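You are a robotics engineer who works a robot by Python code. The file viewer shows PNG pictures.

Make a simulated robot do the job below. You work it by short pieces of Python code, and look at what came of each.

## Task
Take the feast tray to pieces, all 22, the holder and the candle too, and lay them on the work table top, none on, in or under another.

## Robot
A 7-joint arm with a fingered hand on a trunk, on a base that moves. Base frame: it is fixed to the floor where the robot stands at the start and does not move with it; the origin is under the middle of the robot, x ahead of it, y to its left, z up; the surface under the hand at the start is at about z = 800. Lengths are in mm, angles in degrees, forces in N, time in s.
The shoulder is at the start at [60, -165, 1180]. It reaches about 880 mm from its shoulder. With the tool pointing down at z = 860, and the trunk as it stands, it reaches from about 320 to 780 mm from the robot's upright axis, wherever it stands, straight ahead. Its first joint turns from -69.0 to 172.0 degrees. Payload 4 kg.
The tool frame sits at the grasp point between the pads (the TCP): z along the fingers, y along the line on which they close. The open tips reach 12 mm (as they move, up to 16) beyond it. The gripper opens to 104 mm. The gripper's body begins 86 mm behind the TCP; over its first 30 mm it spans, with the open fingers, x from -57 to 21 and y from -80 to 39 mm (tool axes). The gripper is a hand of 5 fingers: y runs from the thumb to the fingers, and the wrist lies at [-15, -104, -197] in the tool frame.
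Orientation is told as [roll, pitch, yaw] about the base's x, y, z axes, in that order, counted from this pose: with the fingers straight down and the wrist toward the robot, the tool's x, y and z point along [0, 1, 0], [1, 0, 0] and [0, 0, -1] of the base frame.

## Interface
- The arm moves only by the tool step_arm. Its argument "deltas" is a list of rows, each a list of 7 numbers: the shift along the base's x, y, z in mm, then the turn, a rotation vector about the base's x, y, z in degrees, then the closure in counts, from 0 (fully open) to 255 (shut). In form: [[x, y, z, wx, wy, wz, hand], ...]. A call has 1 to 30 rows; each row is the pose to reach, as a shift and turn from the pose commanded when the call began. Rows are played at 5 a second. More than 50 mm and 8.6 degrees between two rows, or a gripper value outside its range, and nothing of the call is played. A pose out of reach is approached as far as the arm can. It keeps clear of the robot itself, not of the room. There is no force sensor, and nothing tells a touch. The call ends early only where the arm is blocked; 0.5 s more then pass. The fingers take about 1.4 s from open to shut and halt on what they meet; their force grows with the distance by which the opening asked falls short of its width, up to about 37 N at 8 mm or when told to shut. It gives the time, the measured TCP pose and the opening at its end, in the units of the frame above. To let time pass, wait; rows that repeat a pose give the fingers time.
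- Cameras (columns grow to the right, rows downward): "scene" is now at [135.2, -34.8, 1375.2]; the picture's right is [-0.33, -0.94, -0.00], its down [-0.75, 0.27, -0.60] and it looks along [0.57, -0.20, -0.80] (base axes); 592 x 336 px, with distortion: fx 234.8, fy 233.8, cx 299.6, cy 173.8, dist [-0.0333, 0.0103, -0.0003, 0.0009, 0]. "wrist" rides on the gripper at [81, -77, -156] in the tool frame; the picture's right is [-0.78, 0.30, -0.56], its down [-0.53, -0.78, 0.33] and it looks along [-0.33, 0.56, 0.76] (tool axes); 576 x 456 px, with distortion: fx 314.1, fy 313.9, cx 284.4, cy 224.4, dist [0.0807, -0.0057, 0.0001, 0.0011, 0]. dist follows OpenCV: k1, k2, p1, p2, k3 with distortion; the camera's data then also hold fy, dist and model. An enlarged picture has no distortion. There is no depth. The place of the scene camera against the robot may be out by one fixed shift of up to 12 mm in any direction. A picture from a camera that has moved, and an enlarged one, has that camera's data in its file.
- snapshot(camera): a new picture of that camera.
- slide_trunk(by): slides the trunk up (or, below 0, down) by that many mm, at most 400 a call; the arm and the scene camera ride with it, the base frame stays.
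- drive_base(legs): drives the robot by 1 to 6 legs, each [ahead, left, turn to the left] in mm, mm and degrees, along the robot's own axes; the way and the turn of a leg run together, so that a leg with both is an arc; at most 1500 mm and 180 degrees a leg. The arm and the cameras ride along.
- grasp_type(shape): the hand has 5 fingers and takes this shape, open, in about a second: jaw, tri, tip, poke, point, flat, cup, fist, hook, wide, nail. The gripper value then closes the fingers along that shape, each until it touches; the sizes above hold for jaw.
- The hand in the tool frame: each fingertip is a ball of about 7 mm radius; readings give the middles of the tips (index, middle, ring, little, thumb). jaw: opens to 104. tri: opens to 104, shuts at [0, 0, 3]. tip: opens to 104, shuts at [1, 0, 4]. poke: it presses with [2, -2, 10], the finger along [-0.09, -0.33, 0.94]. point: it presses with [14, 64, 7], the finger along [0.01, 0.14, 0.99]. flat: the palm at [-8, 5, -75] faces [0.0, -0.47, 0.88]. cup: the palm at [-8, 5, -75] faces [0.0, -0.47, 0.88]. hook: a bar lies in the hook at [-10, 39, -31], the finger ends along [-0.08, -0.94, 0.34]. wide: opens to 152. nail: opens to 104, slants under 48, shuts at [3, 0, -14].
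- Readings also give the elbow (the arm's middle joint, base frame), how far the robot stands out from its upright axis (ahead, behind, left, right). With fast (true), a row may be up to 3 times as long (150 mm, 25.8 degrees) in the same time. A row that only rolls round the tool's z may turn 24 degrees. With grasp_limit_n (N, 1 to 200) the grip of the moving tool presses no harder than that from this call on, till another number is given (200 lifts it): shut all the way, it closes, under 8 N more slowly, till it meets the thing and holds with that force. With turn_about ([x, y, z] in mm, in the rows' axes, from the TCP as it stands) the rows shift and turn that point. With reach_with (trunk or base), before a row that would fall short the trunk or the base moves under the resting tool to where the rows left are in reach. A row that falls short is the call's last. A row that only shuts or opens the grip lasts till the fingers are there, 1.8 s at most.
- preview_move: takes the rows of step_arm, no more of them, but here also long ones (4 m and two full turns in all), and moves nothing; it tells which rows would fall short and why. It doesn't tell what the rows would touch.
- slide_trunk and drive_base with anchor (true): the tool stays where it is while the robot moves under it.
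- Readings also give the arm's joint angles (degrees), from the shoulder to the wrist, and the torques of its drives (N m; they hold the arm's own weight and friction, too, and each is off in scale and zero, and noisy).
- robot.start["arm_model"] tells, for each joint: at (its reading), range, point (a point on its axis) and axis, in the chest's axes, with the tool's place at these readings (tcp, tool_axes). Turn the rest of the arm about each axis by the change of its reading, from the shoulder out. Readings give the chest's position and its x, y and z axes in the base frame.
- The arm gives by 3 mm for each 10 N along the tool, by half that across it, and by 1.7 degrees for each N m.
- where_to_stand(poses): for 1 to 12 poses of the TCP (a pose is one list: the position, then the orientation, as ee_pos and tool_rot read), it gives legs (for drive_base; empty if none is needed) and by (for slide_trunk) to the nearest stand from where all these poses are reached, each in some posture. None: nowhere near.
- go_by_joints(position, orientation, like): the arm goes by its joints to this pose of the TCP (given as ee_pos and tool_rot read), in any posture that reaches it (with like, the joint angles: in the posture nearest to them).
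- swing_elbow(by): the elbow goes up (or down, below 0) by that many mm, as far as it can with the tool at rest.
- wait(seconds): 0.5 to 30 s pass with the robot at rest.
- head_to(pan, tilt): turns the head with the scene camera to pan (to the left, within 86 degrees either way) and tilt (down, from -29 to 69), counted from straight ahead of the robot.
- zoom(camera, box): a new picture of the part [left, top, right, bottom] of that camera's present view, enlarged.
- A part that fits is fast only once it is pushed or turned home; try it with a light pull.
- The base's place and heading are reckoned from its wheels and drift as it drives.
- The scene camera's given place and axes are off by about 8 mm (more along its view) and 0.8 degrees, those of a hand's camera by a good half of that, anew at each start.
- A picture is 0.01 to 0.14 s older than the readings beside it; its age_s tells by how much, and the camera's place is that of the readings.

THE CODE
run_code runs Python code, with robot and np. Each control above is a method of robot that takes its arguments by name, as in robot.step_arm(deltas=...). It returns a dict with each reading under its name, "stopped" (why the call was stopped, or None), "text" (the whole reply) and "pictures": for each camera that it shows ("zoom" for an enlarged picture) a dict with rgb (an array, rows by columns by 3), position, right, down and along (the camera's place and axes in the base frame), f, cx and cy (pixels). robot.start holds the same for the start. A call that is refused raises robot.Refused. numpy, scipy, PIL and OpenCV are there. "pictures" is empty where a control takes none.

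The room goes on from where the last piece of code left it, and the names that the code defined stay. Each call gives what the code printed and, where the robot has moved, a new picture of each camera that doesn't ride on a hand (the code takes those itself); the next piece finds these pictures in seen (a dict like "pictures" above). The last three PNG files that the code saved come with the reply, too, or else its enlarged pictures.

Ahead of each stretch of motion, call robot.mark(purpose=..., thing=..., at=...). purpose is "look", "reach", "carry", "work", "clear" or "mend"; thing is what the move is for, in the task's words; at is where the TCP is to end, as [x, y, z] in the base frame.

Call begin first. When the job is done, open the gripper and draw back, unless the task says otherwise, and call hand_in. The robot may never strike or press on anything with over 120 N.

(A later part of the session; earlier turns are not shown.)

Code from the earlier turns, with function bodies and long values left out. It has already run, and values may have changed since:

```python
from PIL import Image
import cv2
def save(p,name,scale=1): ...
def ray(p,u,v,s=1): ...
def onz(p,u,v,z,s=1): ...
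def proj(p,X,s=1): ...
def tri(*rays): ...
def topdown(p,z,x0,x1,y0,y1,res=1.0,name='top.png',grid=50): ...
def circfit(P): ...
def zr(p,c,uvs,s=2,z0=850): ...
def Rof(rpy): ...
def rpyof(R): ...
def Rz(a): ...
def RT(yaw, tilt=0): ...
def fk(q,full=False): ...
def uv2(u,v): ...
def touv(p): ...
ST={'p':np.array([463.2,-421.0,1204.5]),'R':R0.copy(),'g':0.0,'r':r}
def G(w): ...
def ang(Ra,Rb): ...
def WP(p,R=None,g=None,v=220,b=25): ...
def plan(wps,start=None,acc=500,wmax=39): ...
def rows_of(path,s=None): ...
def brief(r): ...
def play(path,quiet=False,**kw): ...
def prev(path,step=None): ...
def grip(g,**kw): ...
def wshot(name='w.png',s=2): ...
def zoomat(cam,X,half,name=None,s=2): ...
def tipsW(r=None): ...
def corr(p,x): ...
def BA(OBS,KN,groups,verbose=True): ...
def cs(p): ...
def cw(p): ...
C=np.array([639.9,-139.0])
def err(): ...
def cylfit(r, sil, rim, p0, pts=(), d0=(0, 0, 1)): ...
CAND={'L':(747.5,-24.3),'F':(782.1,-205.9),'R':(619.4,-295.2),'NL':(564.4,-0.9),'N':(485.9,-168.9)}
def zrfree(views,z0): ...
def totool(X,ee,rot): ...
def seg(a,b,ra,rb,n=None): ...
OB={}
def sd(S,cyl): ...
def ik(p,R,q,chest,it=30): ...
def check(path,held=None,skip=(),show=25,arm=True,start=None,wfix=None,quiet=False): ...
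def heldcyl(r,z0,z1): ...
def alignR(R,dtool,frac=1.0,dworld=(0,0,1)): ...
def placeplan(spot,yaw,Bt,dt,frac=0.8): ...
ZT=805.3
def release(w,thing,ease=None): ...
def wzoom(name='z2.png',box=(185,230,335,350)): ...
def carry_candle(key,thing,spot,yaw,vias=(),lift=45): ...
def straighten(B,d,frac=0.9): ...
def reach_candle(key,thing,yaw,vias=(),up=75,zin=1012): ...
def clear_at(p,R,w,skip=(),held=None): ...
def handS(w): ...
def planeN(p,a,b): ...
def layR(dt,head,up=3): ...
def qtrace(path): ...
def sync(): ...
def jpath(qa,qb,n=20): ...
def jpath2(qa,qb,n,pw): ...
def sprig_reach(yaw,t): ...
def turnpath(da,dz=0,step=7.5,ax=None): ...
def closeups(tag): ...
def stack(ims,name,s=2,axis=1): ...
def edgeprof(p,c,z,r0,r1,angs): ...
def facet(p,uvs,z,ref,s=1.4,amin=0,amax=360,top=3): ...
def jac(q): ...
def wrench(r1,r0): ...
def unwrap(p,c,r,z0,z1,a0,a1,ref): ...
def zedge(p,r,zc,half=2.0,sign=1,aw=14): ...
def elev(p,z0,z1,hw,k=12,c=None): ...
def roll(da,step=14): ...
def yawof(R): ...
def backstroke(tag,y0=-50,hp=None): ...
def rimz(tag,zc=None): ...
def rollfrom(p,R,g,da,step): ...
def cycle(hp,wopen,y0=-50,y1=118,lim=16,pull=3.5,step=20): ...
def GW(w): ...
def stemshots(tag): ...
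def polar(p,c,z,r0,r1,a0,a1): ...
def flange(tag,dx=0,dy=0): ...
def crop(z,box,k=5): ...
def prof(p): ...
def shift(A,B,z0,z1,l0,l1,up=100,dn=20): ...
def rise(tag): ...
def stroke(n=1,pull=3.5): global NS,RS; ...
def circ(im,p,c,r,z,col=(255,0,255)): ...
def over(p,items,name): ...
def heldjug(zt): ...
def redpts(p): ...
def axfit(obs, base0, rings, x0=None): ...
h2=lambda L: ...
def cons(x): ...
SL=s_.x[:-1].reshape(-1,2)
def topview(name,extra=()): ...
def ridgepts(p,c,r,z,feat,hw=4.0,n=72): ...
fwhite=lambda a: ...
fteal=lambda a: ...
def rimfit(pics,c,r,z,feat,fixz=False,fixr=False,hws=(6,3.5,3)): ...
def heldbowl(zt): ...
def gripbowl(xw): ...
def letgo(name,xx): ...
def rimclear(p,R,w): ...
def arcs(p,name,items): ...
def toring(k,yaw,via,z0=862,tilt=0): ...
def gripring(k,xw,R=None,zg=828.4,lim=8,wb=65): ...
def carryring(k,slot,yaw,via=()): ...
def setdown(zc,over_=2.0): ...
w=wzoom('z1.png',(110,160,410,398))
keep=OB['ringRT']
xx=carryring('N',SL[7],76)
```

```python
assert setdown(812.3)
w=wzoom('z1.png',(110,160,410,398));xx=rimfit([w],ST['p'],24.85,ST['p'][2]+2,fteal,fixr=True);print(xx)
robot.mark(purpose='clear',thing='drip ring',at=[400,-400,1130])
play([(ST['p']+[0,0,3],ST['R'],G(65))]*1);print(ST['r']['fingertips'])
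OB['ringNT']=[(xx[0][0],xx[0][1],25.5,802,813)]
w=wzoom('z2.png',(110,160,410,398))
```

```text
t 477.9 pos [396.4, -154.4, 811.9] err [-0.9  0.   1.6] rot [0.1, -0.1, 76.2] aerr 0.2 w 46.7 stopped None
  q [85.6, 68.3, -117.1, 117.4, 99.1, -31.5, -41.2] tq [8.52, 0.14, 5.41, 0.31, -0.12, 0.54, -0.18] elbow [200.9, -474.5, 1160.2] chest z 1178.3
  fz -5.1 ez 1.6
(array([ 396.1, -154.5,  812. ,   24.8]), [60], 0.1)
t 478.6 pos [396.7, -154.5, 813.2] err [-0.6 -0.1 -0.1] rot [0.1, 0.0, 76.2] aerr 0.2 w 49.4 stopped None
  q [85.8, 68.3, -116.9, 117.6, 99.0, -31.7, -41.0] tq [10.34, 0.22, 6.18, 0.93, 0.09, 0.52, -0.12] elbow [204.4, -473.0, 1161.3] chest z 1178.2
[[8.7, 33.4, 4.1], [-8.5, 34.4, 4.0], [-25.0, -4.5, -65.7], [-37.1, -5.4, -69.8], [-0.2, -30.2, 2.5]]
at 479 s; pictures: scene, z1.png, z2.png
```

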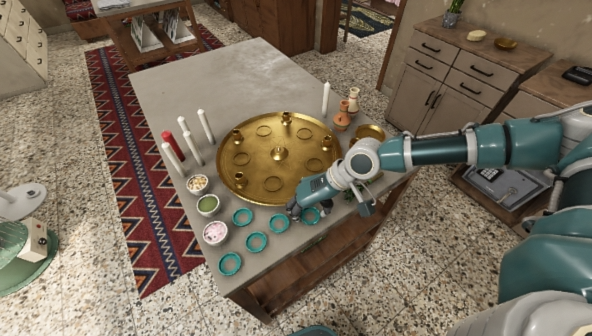

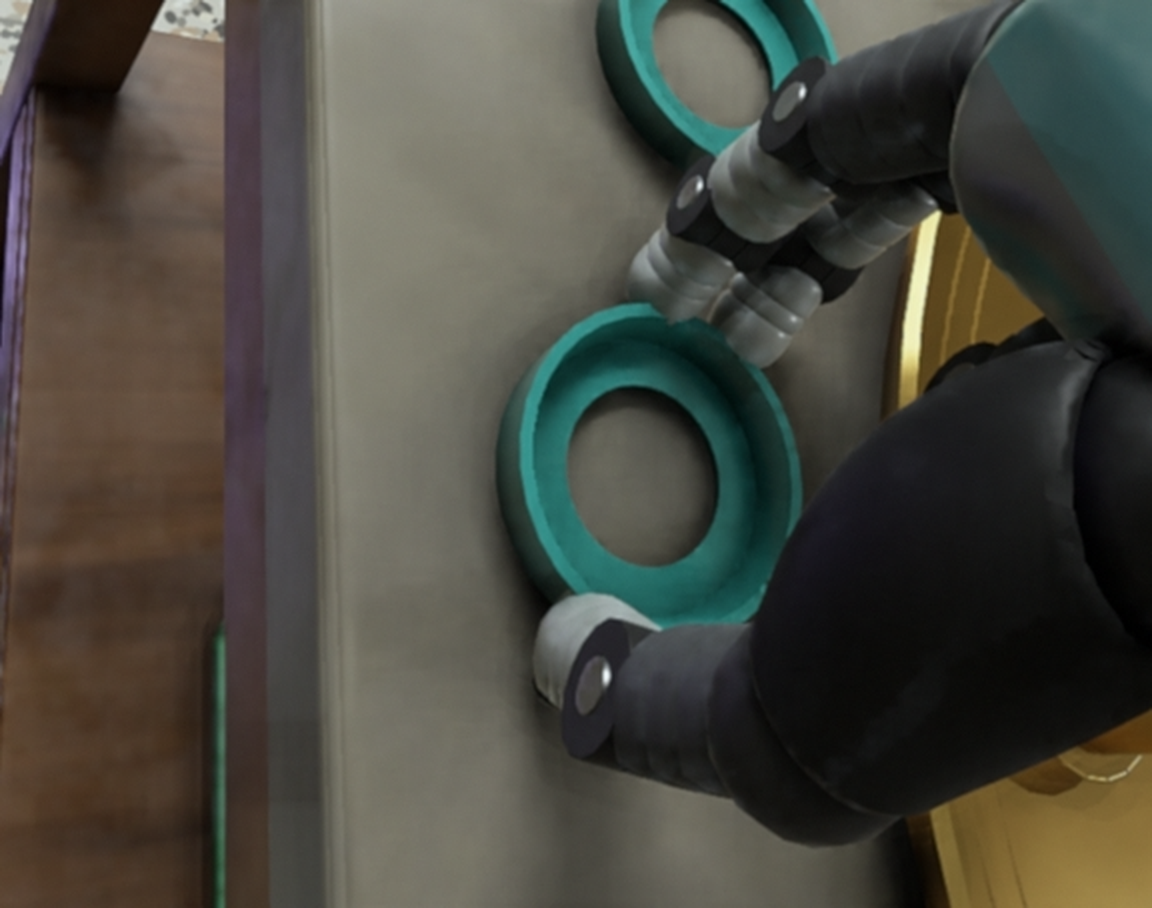

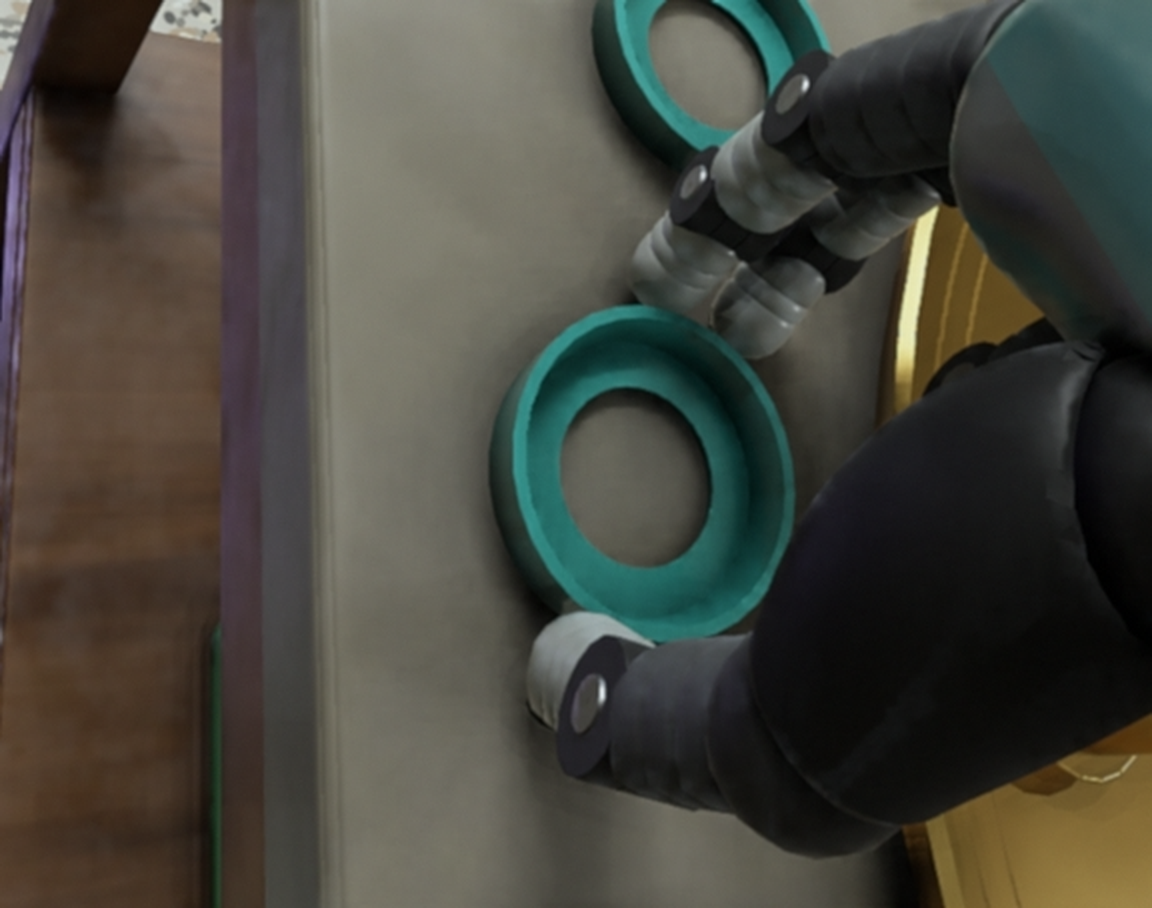

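```python
p0=ST['p']
path=[(p0.copy(),ST['R'],G(68))]
s0=dict(ST);s0['g']=G(68)
path+=plan([WP(p0+[0,0,22],v=70,b=4),WP([p0[0],p0[1]-4,910],g=G(80),v=170,b=45),WP([420,-300,1060],RT(35),0,v=240,b=70),WP([440,-420,1150],RT(5),0,v=240)],start=s0)
assert prev(path);c=check(path,show=40);print(qtrace(path)[::3])
r=play(path)
s=cs(robot.snapshot(camera='scene')['pictures']['scene'])
za=cs(zoomat('scene',[*uv2(-60,0),ZT],98,'a.png'))
zb=cs(zoomat('scene',[*uv2(-100,-250),ZT+30],55,'b.png'))
zc=cs(zoomat('scene',[*uv2(-60,210),ZT+30],85,'c.png'))
```

```text
preview: 15 rows; every row is in reach
clearance [(-3, 'fing', 'table', 0), (-3, 'thumb', 'table', 0), (7, 'thumb', 'ringNT', 0), (8, 'fing', 'ringRT', 0), (10, 'fing', 'ringNT', 1), (18, 'fing', 'trayrim', 0), (21, 'fing', 'tray', 0), (23, 'tuck', 'trayrim', 0), (25, 'tuck', 'ringNT', 0), (28, 'tuck', 'sockN', 0)] | q end [121.  92. -90. 106.  92. -84.  10.]
[[  85.   69. -117.  117.  100.  -31.  -42.    0.]
 [  91.   72. -114.  121.  102.  -38.  -40.    0.]
 [ 103.   84. -108.  125.  105.  -51.  -28.    0.]
 [ 112.   93.  -99.  122.  102.  -65.   -9.    0.]
 [ 119.   93.  -91.  111.   95.  -79.    6.    0.]]
t 482.6 pos [439.6, -418.7, 1149.6] err [-0.4  1.3 -0.4] rot [0.3, 0.3, 5.4] aerr 0.6 w 98.0 stopped None
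  q [112.3, 91.3, -80.6, 106.8, 91.9, -84.2, 11.0] tq [5.38, -6.0, 6.71, -1.55, -0.28, 0.71, -0.15] elbow [67.5, -504.5, 1189.4] chest z 1177.8
at 486 s; pictures: scene, a.png, b.png, c.png
```

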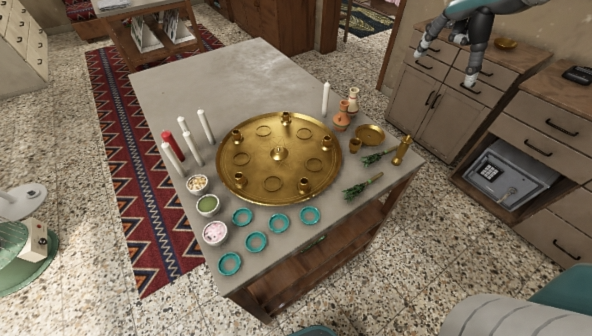

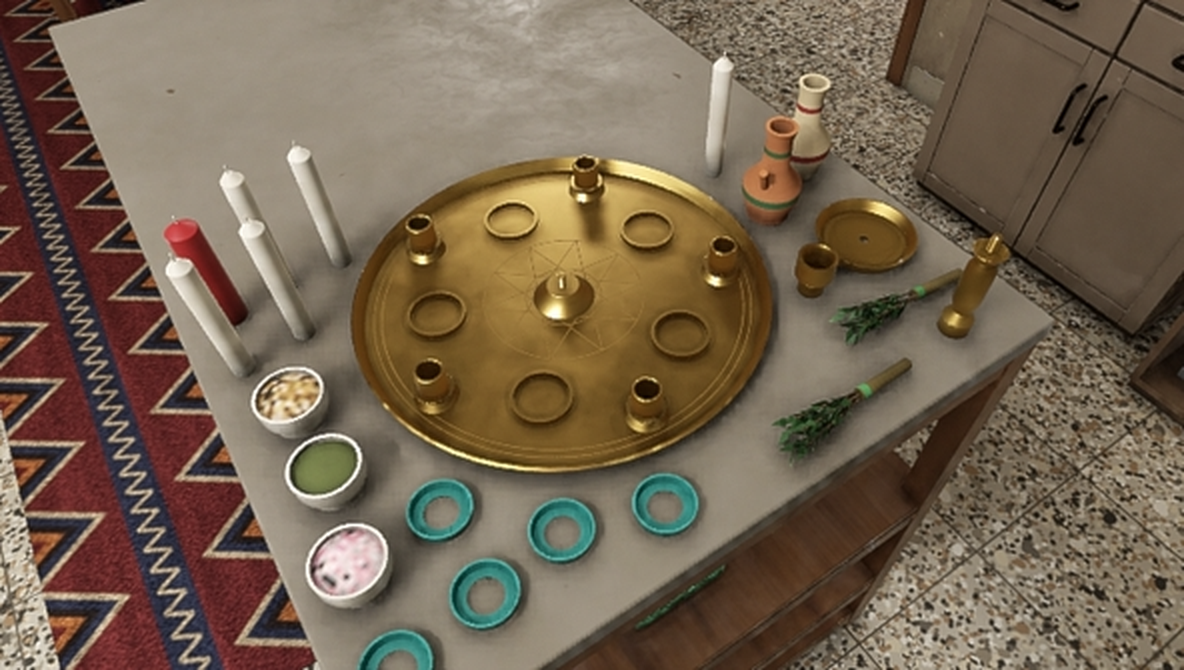

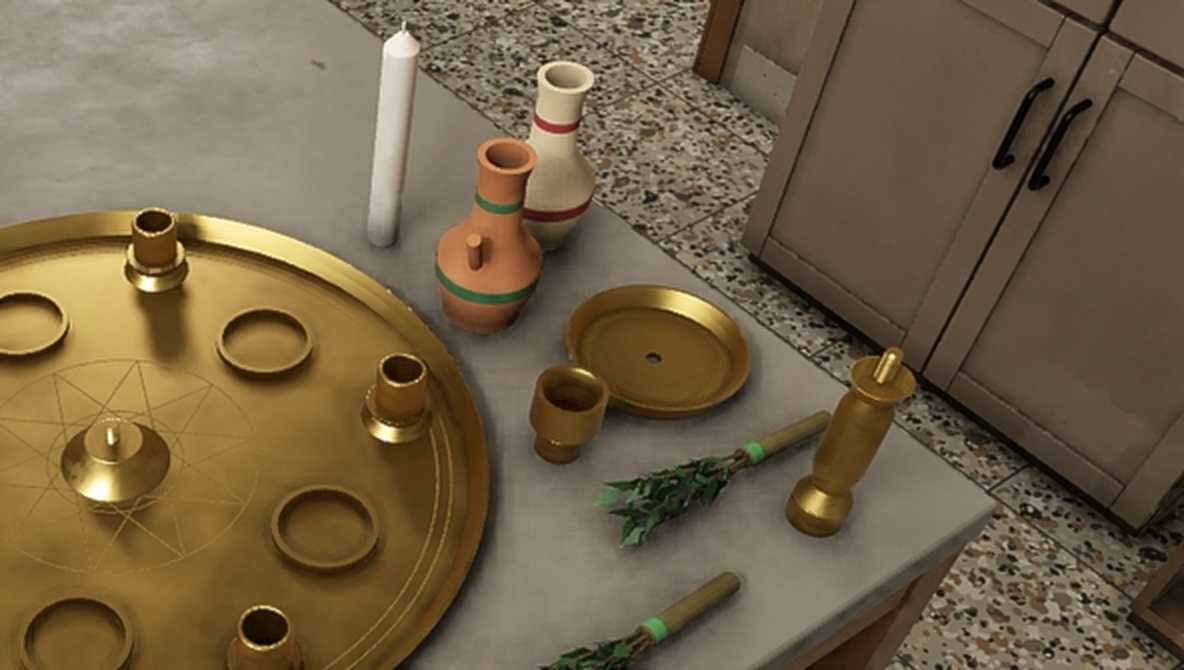

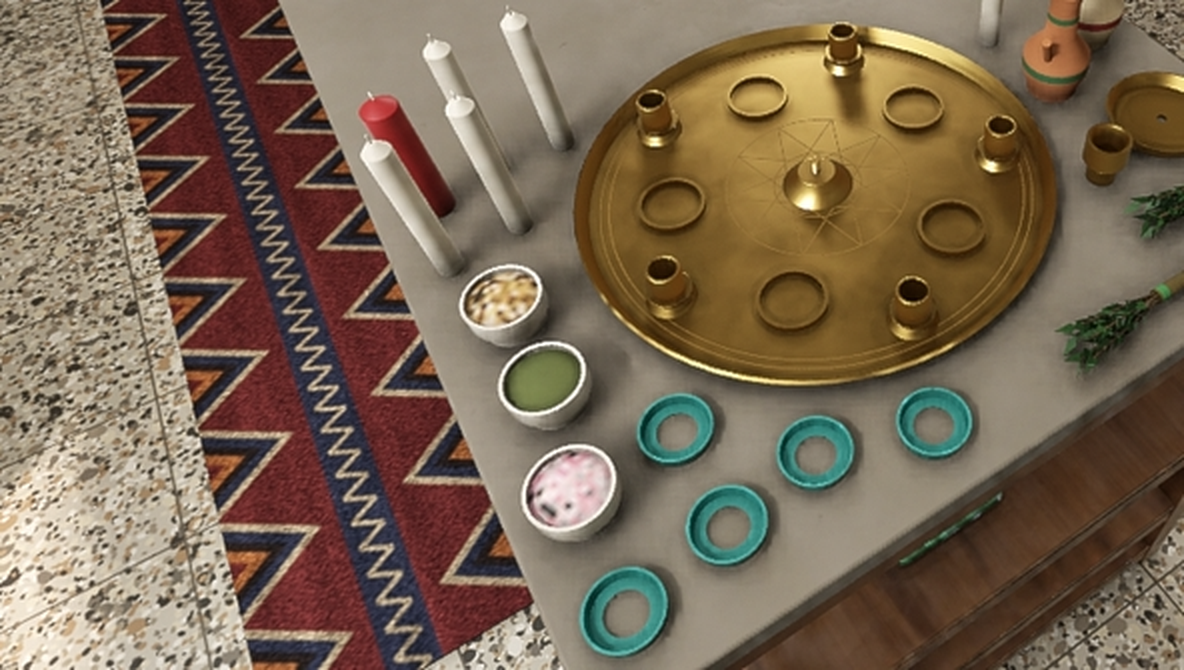

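```python
wz=cw(zoomat('wrist',[*uv2(-90,-260),ZT+20],120,'a.png'))
z1=cs(zoomat('scene',[*C,818],13));z2=cs(zoomat('scene',[576,-372,830],13));z3=cs(zoomat('scene',[485,-478,900],13));z4=cs(zoomat('scene',[*CAND['N'],825],13))
Image.fromarray(np.concatenate([np.concatenate([z1['rgb'],z2['rgb']],1),np.concatenate([z3['rgb'],z4['rgb']],1)],0)).save('b.png')
# top view of the table plane from the scene camera
zz=cs(robot.zoom(camera='scene',box=[140,70,450,290])['pictures']['zoom'])
U,V=np.meshgrid(np.arange(260,-320,-0.6),np.arange(360,-410,-0.6),indexing='ij')
o=uv2(0,0);eu=uv2(1,0)-o;ev=uv2(0,1)-o
X=np.stack([o[0]+U*eu[0]+V*ev[0],o[1]+U*eu[1]+V*ev[1],np.full(U.shape,803.)],-1).reshape(-1,3)
uv=proj(zz,X).reshape(U.shape+(2,)).astype(np.float32);Image.fromarray(cv2.remap(zz['rgb'],uv[...,0],uv[...,1],cv2.INTER_CUBIC)).save('c.png')
```

```text
at 492 s; pictures: a.png, b.png, c.png
```

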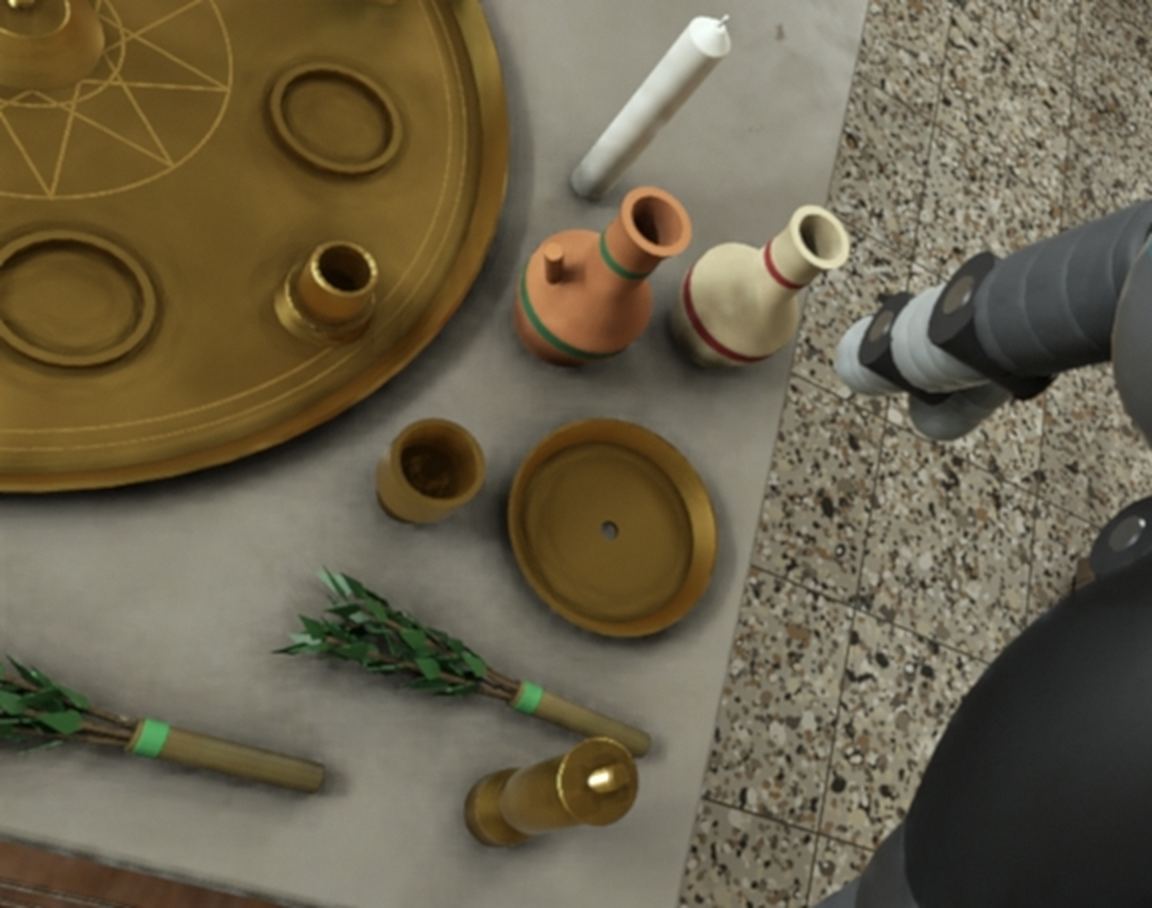

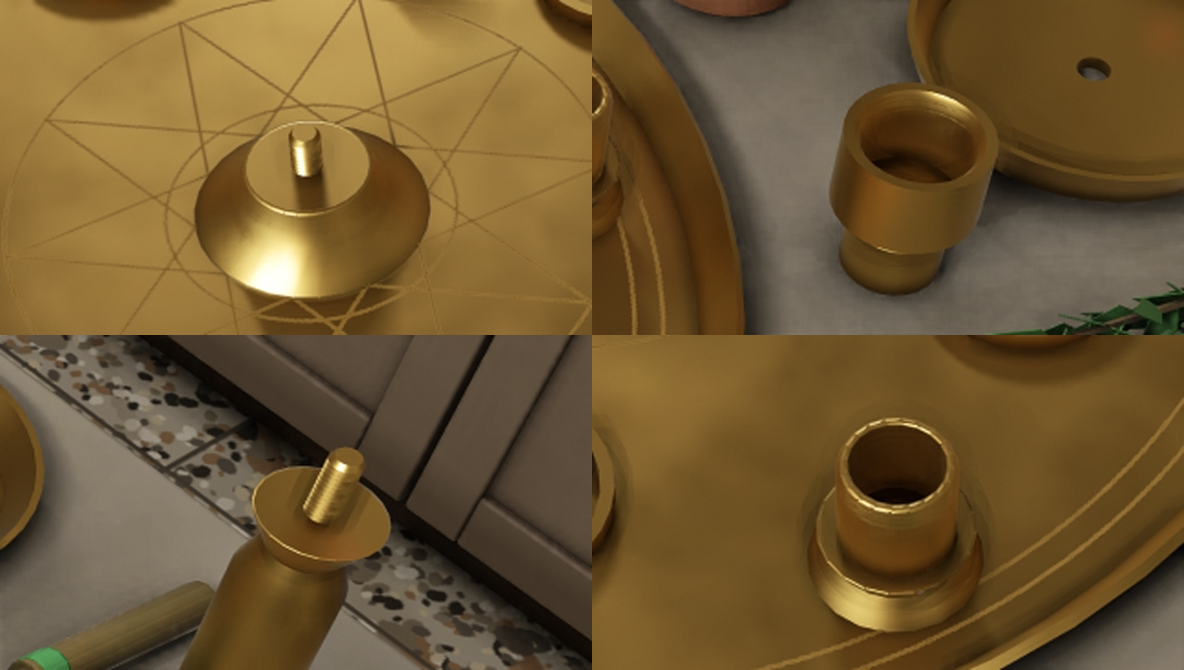

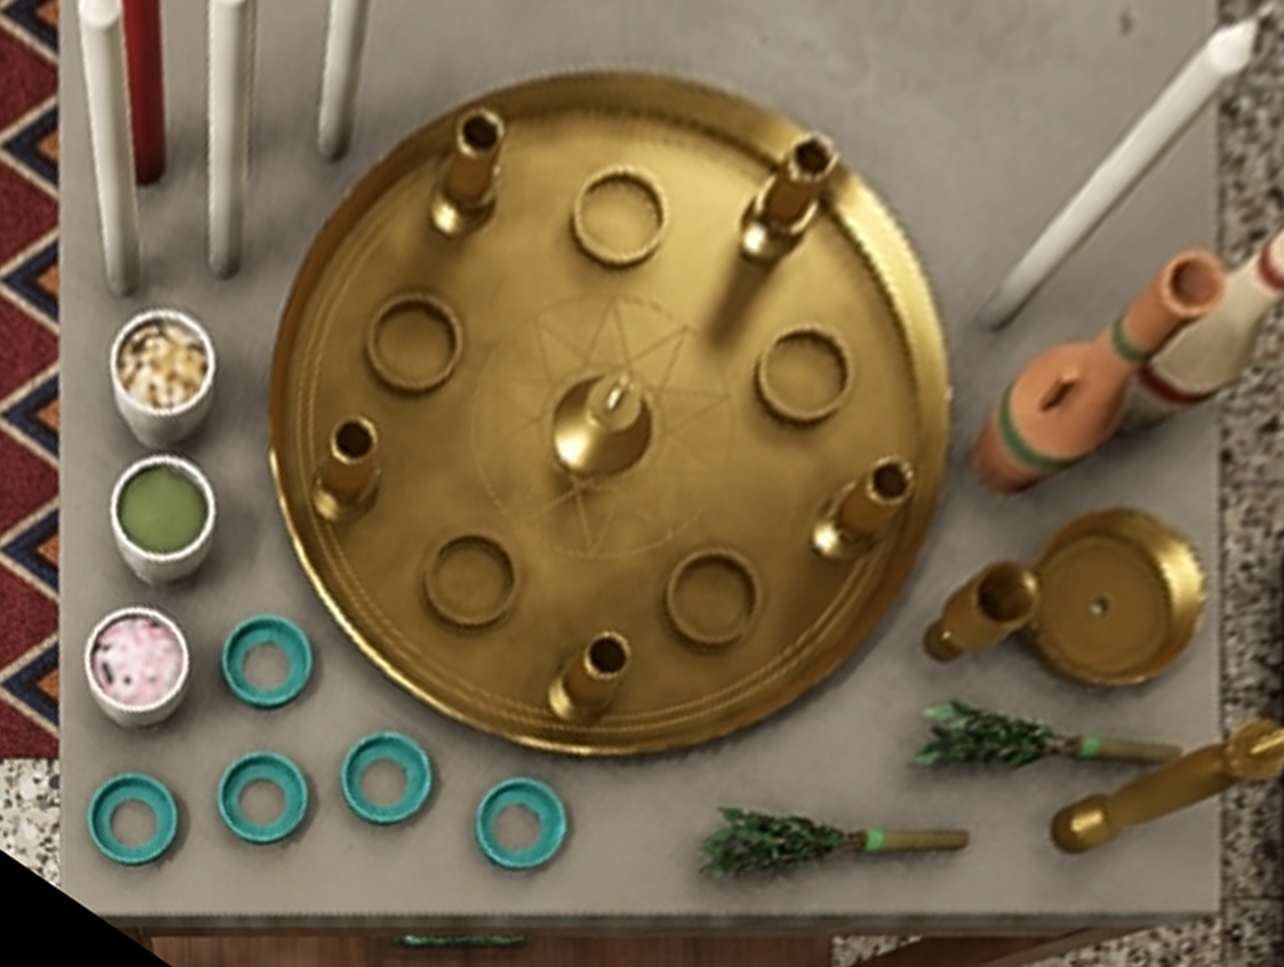

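Request:
hand_in()

```text
Handed in.
```

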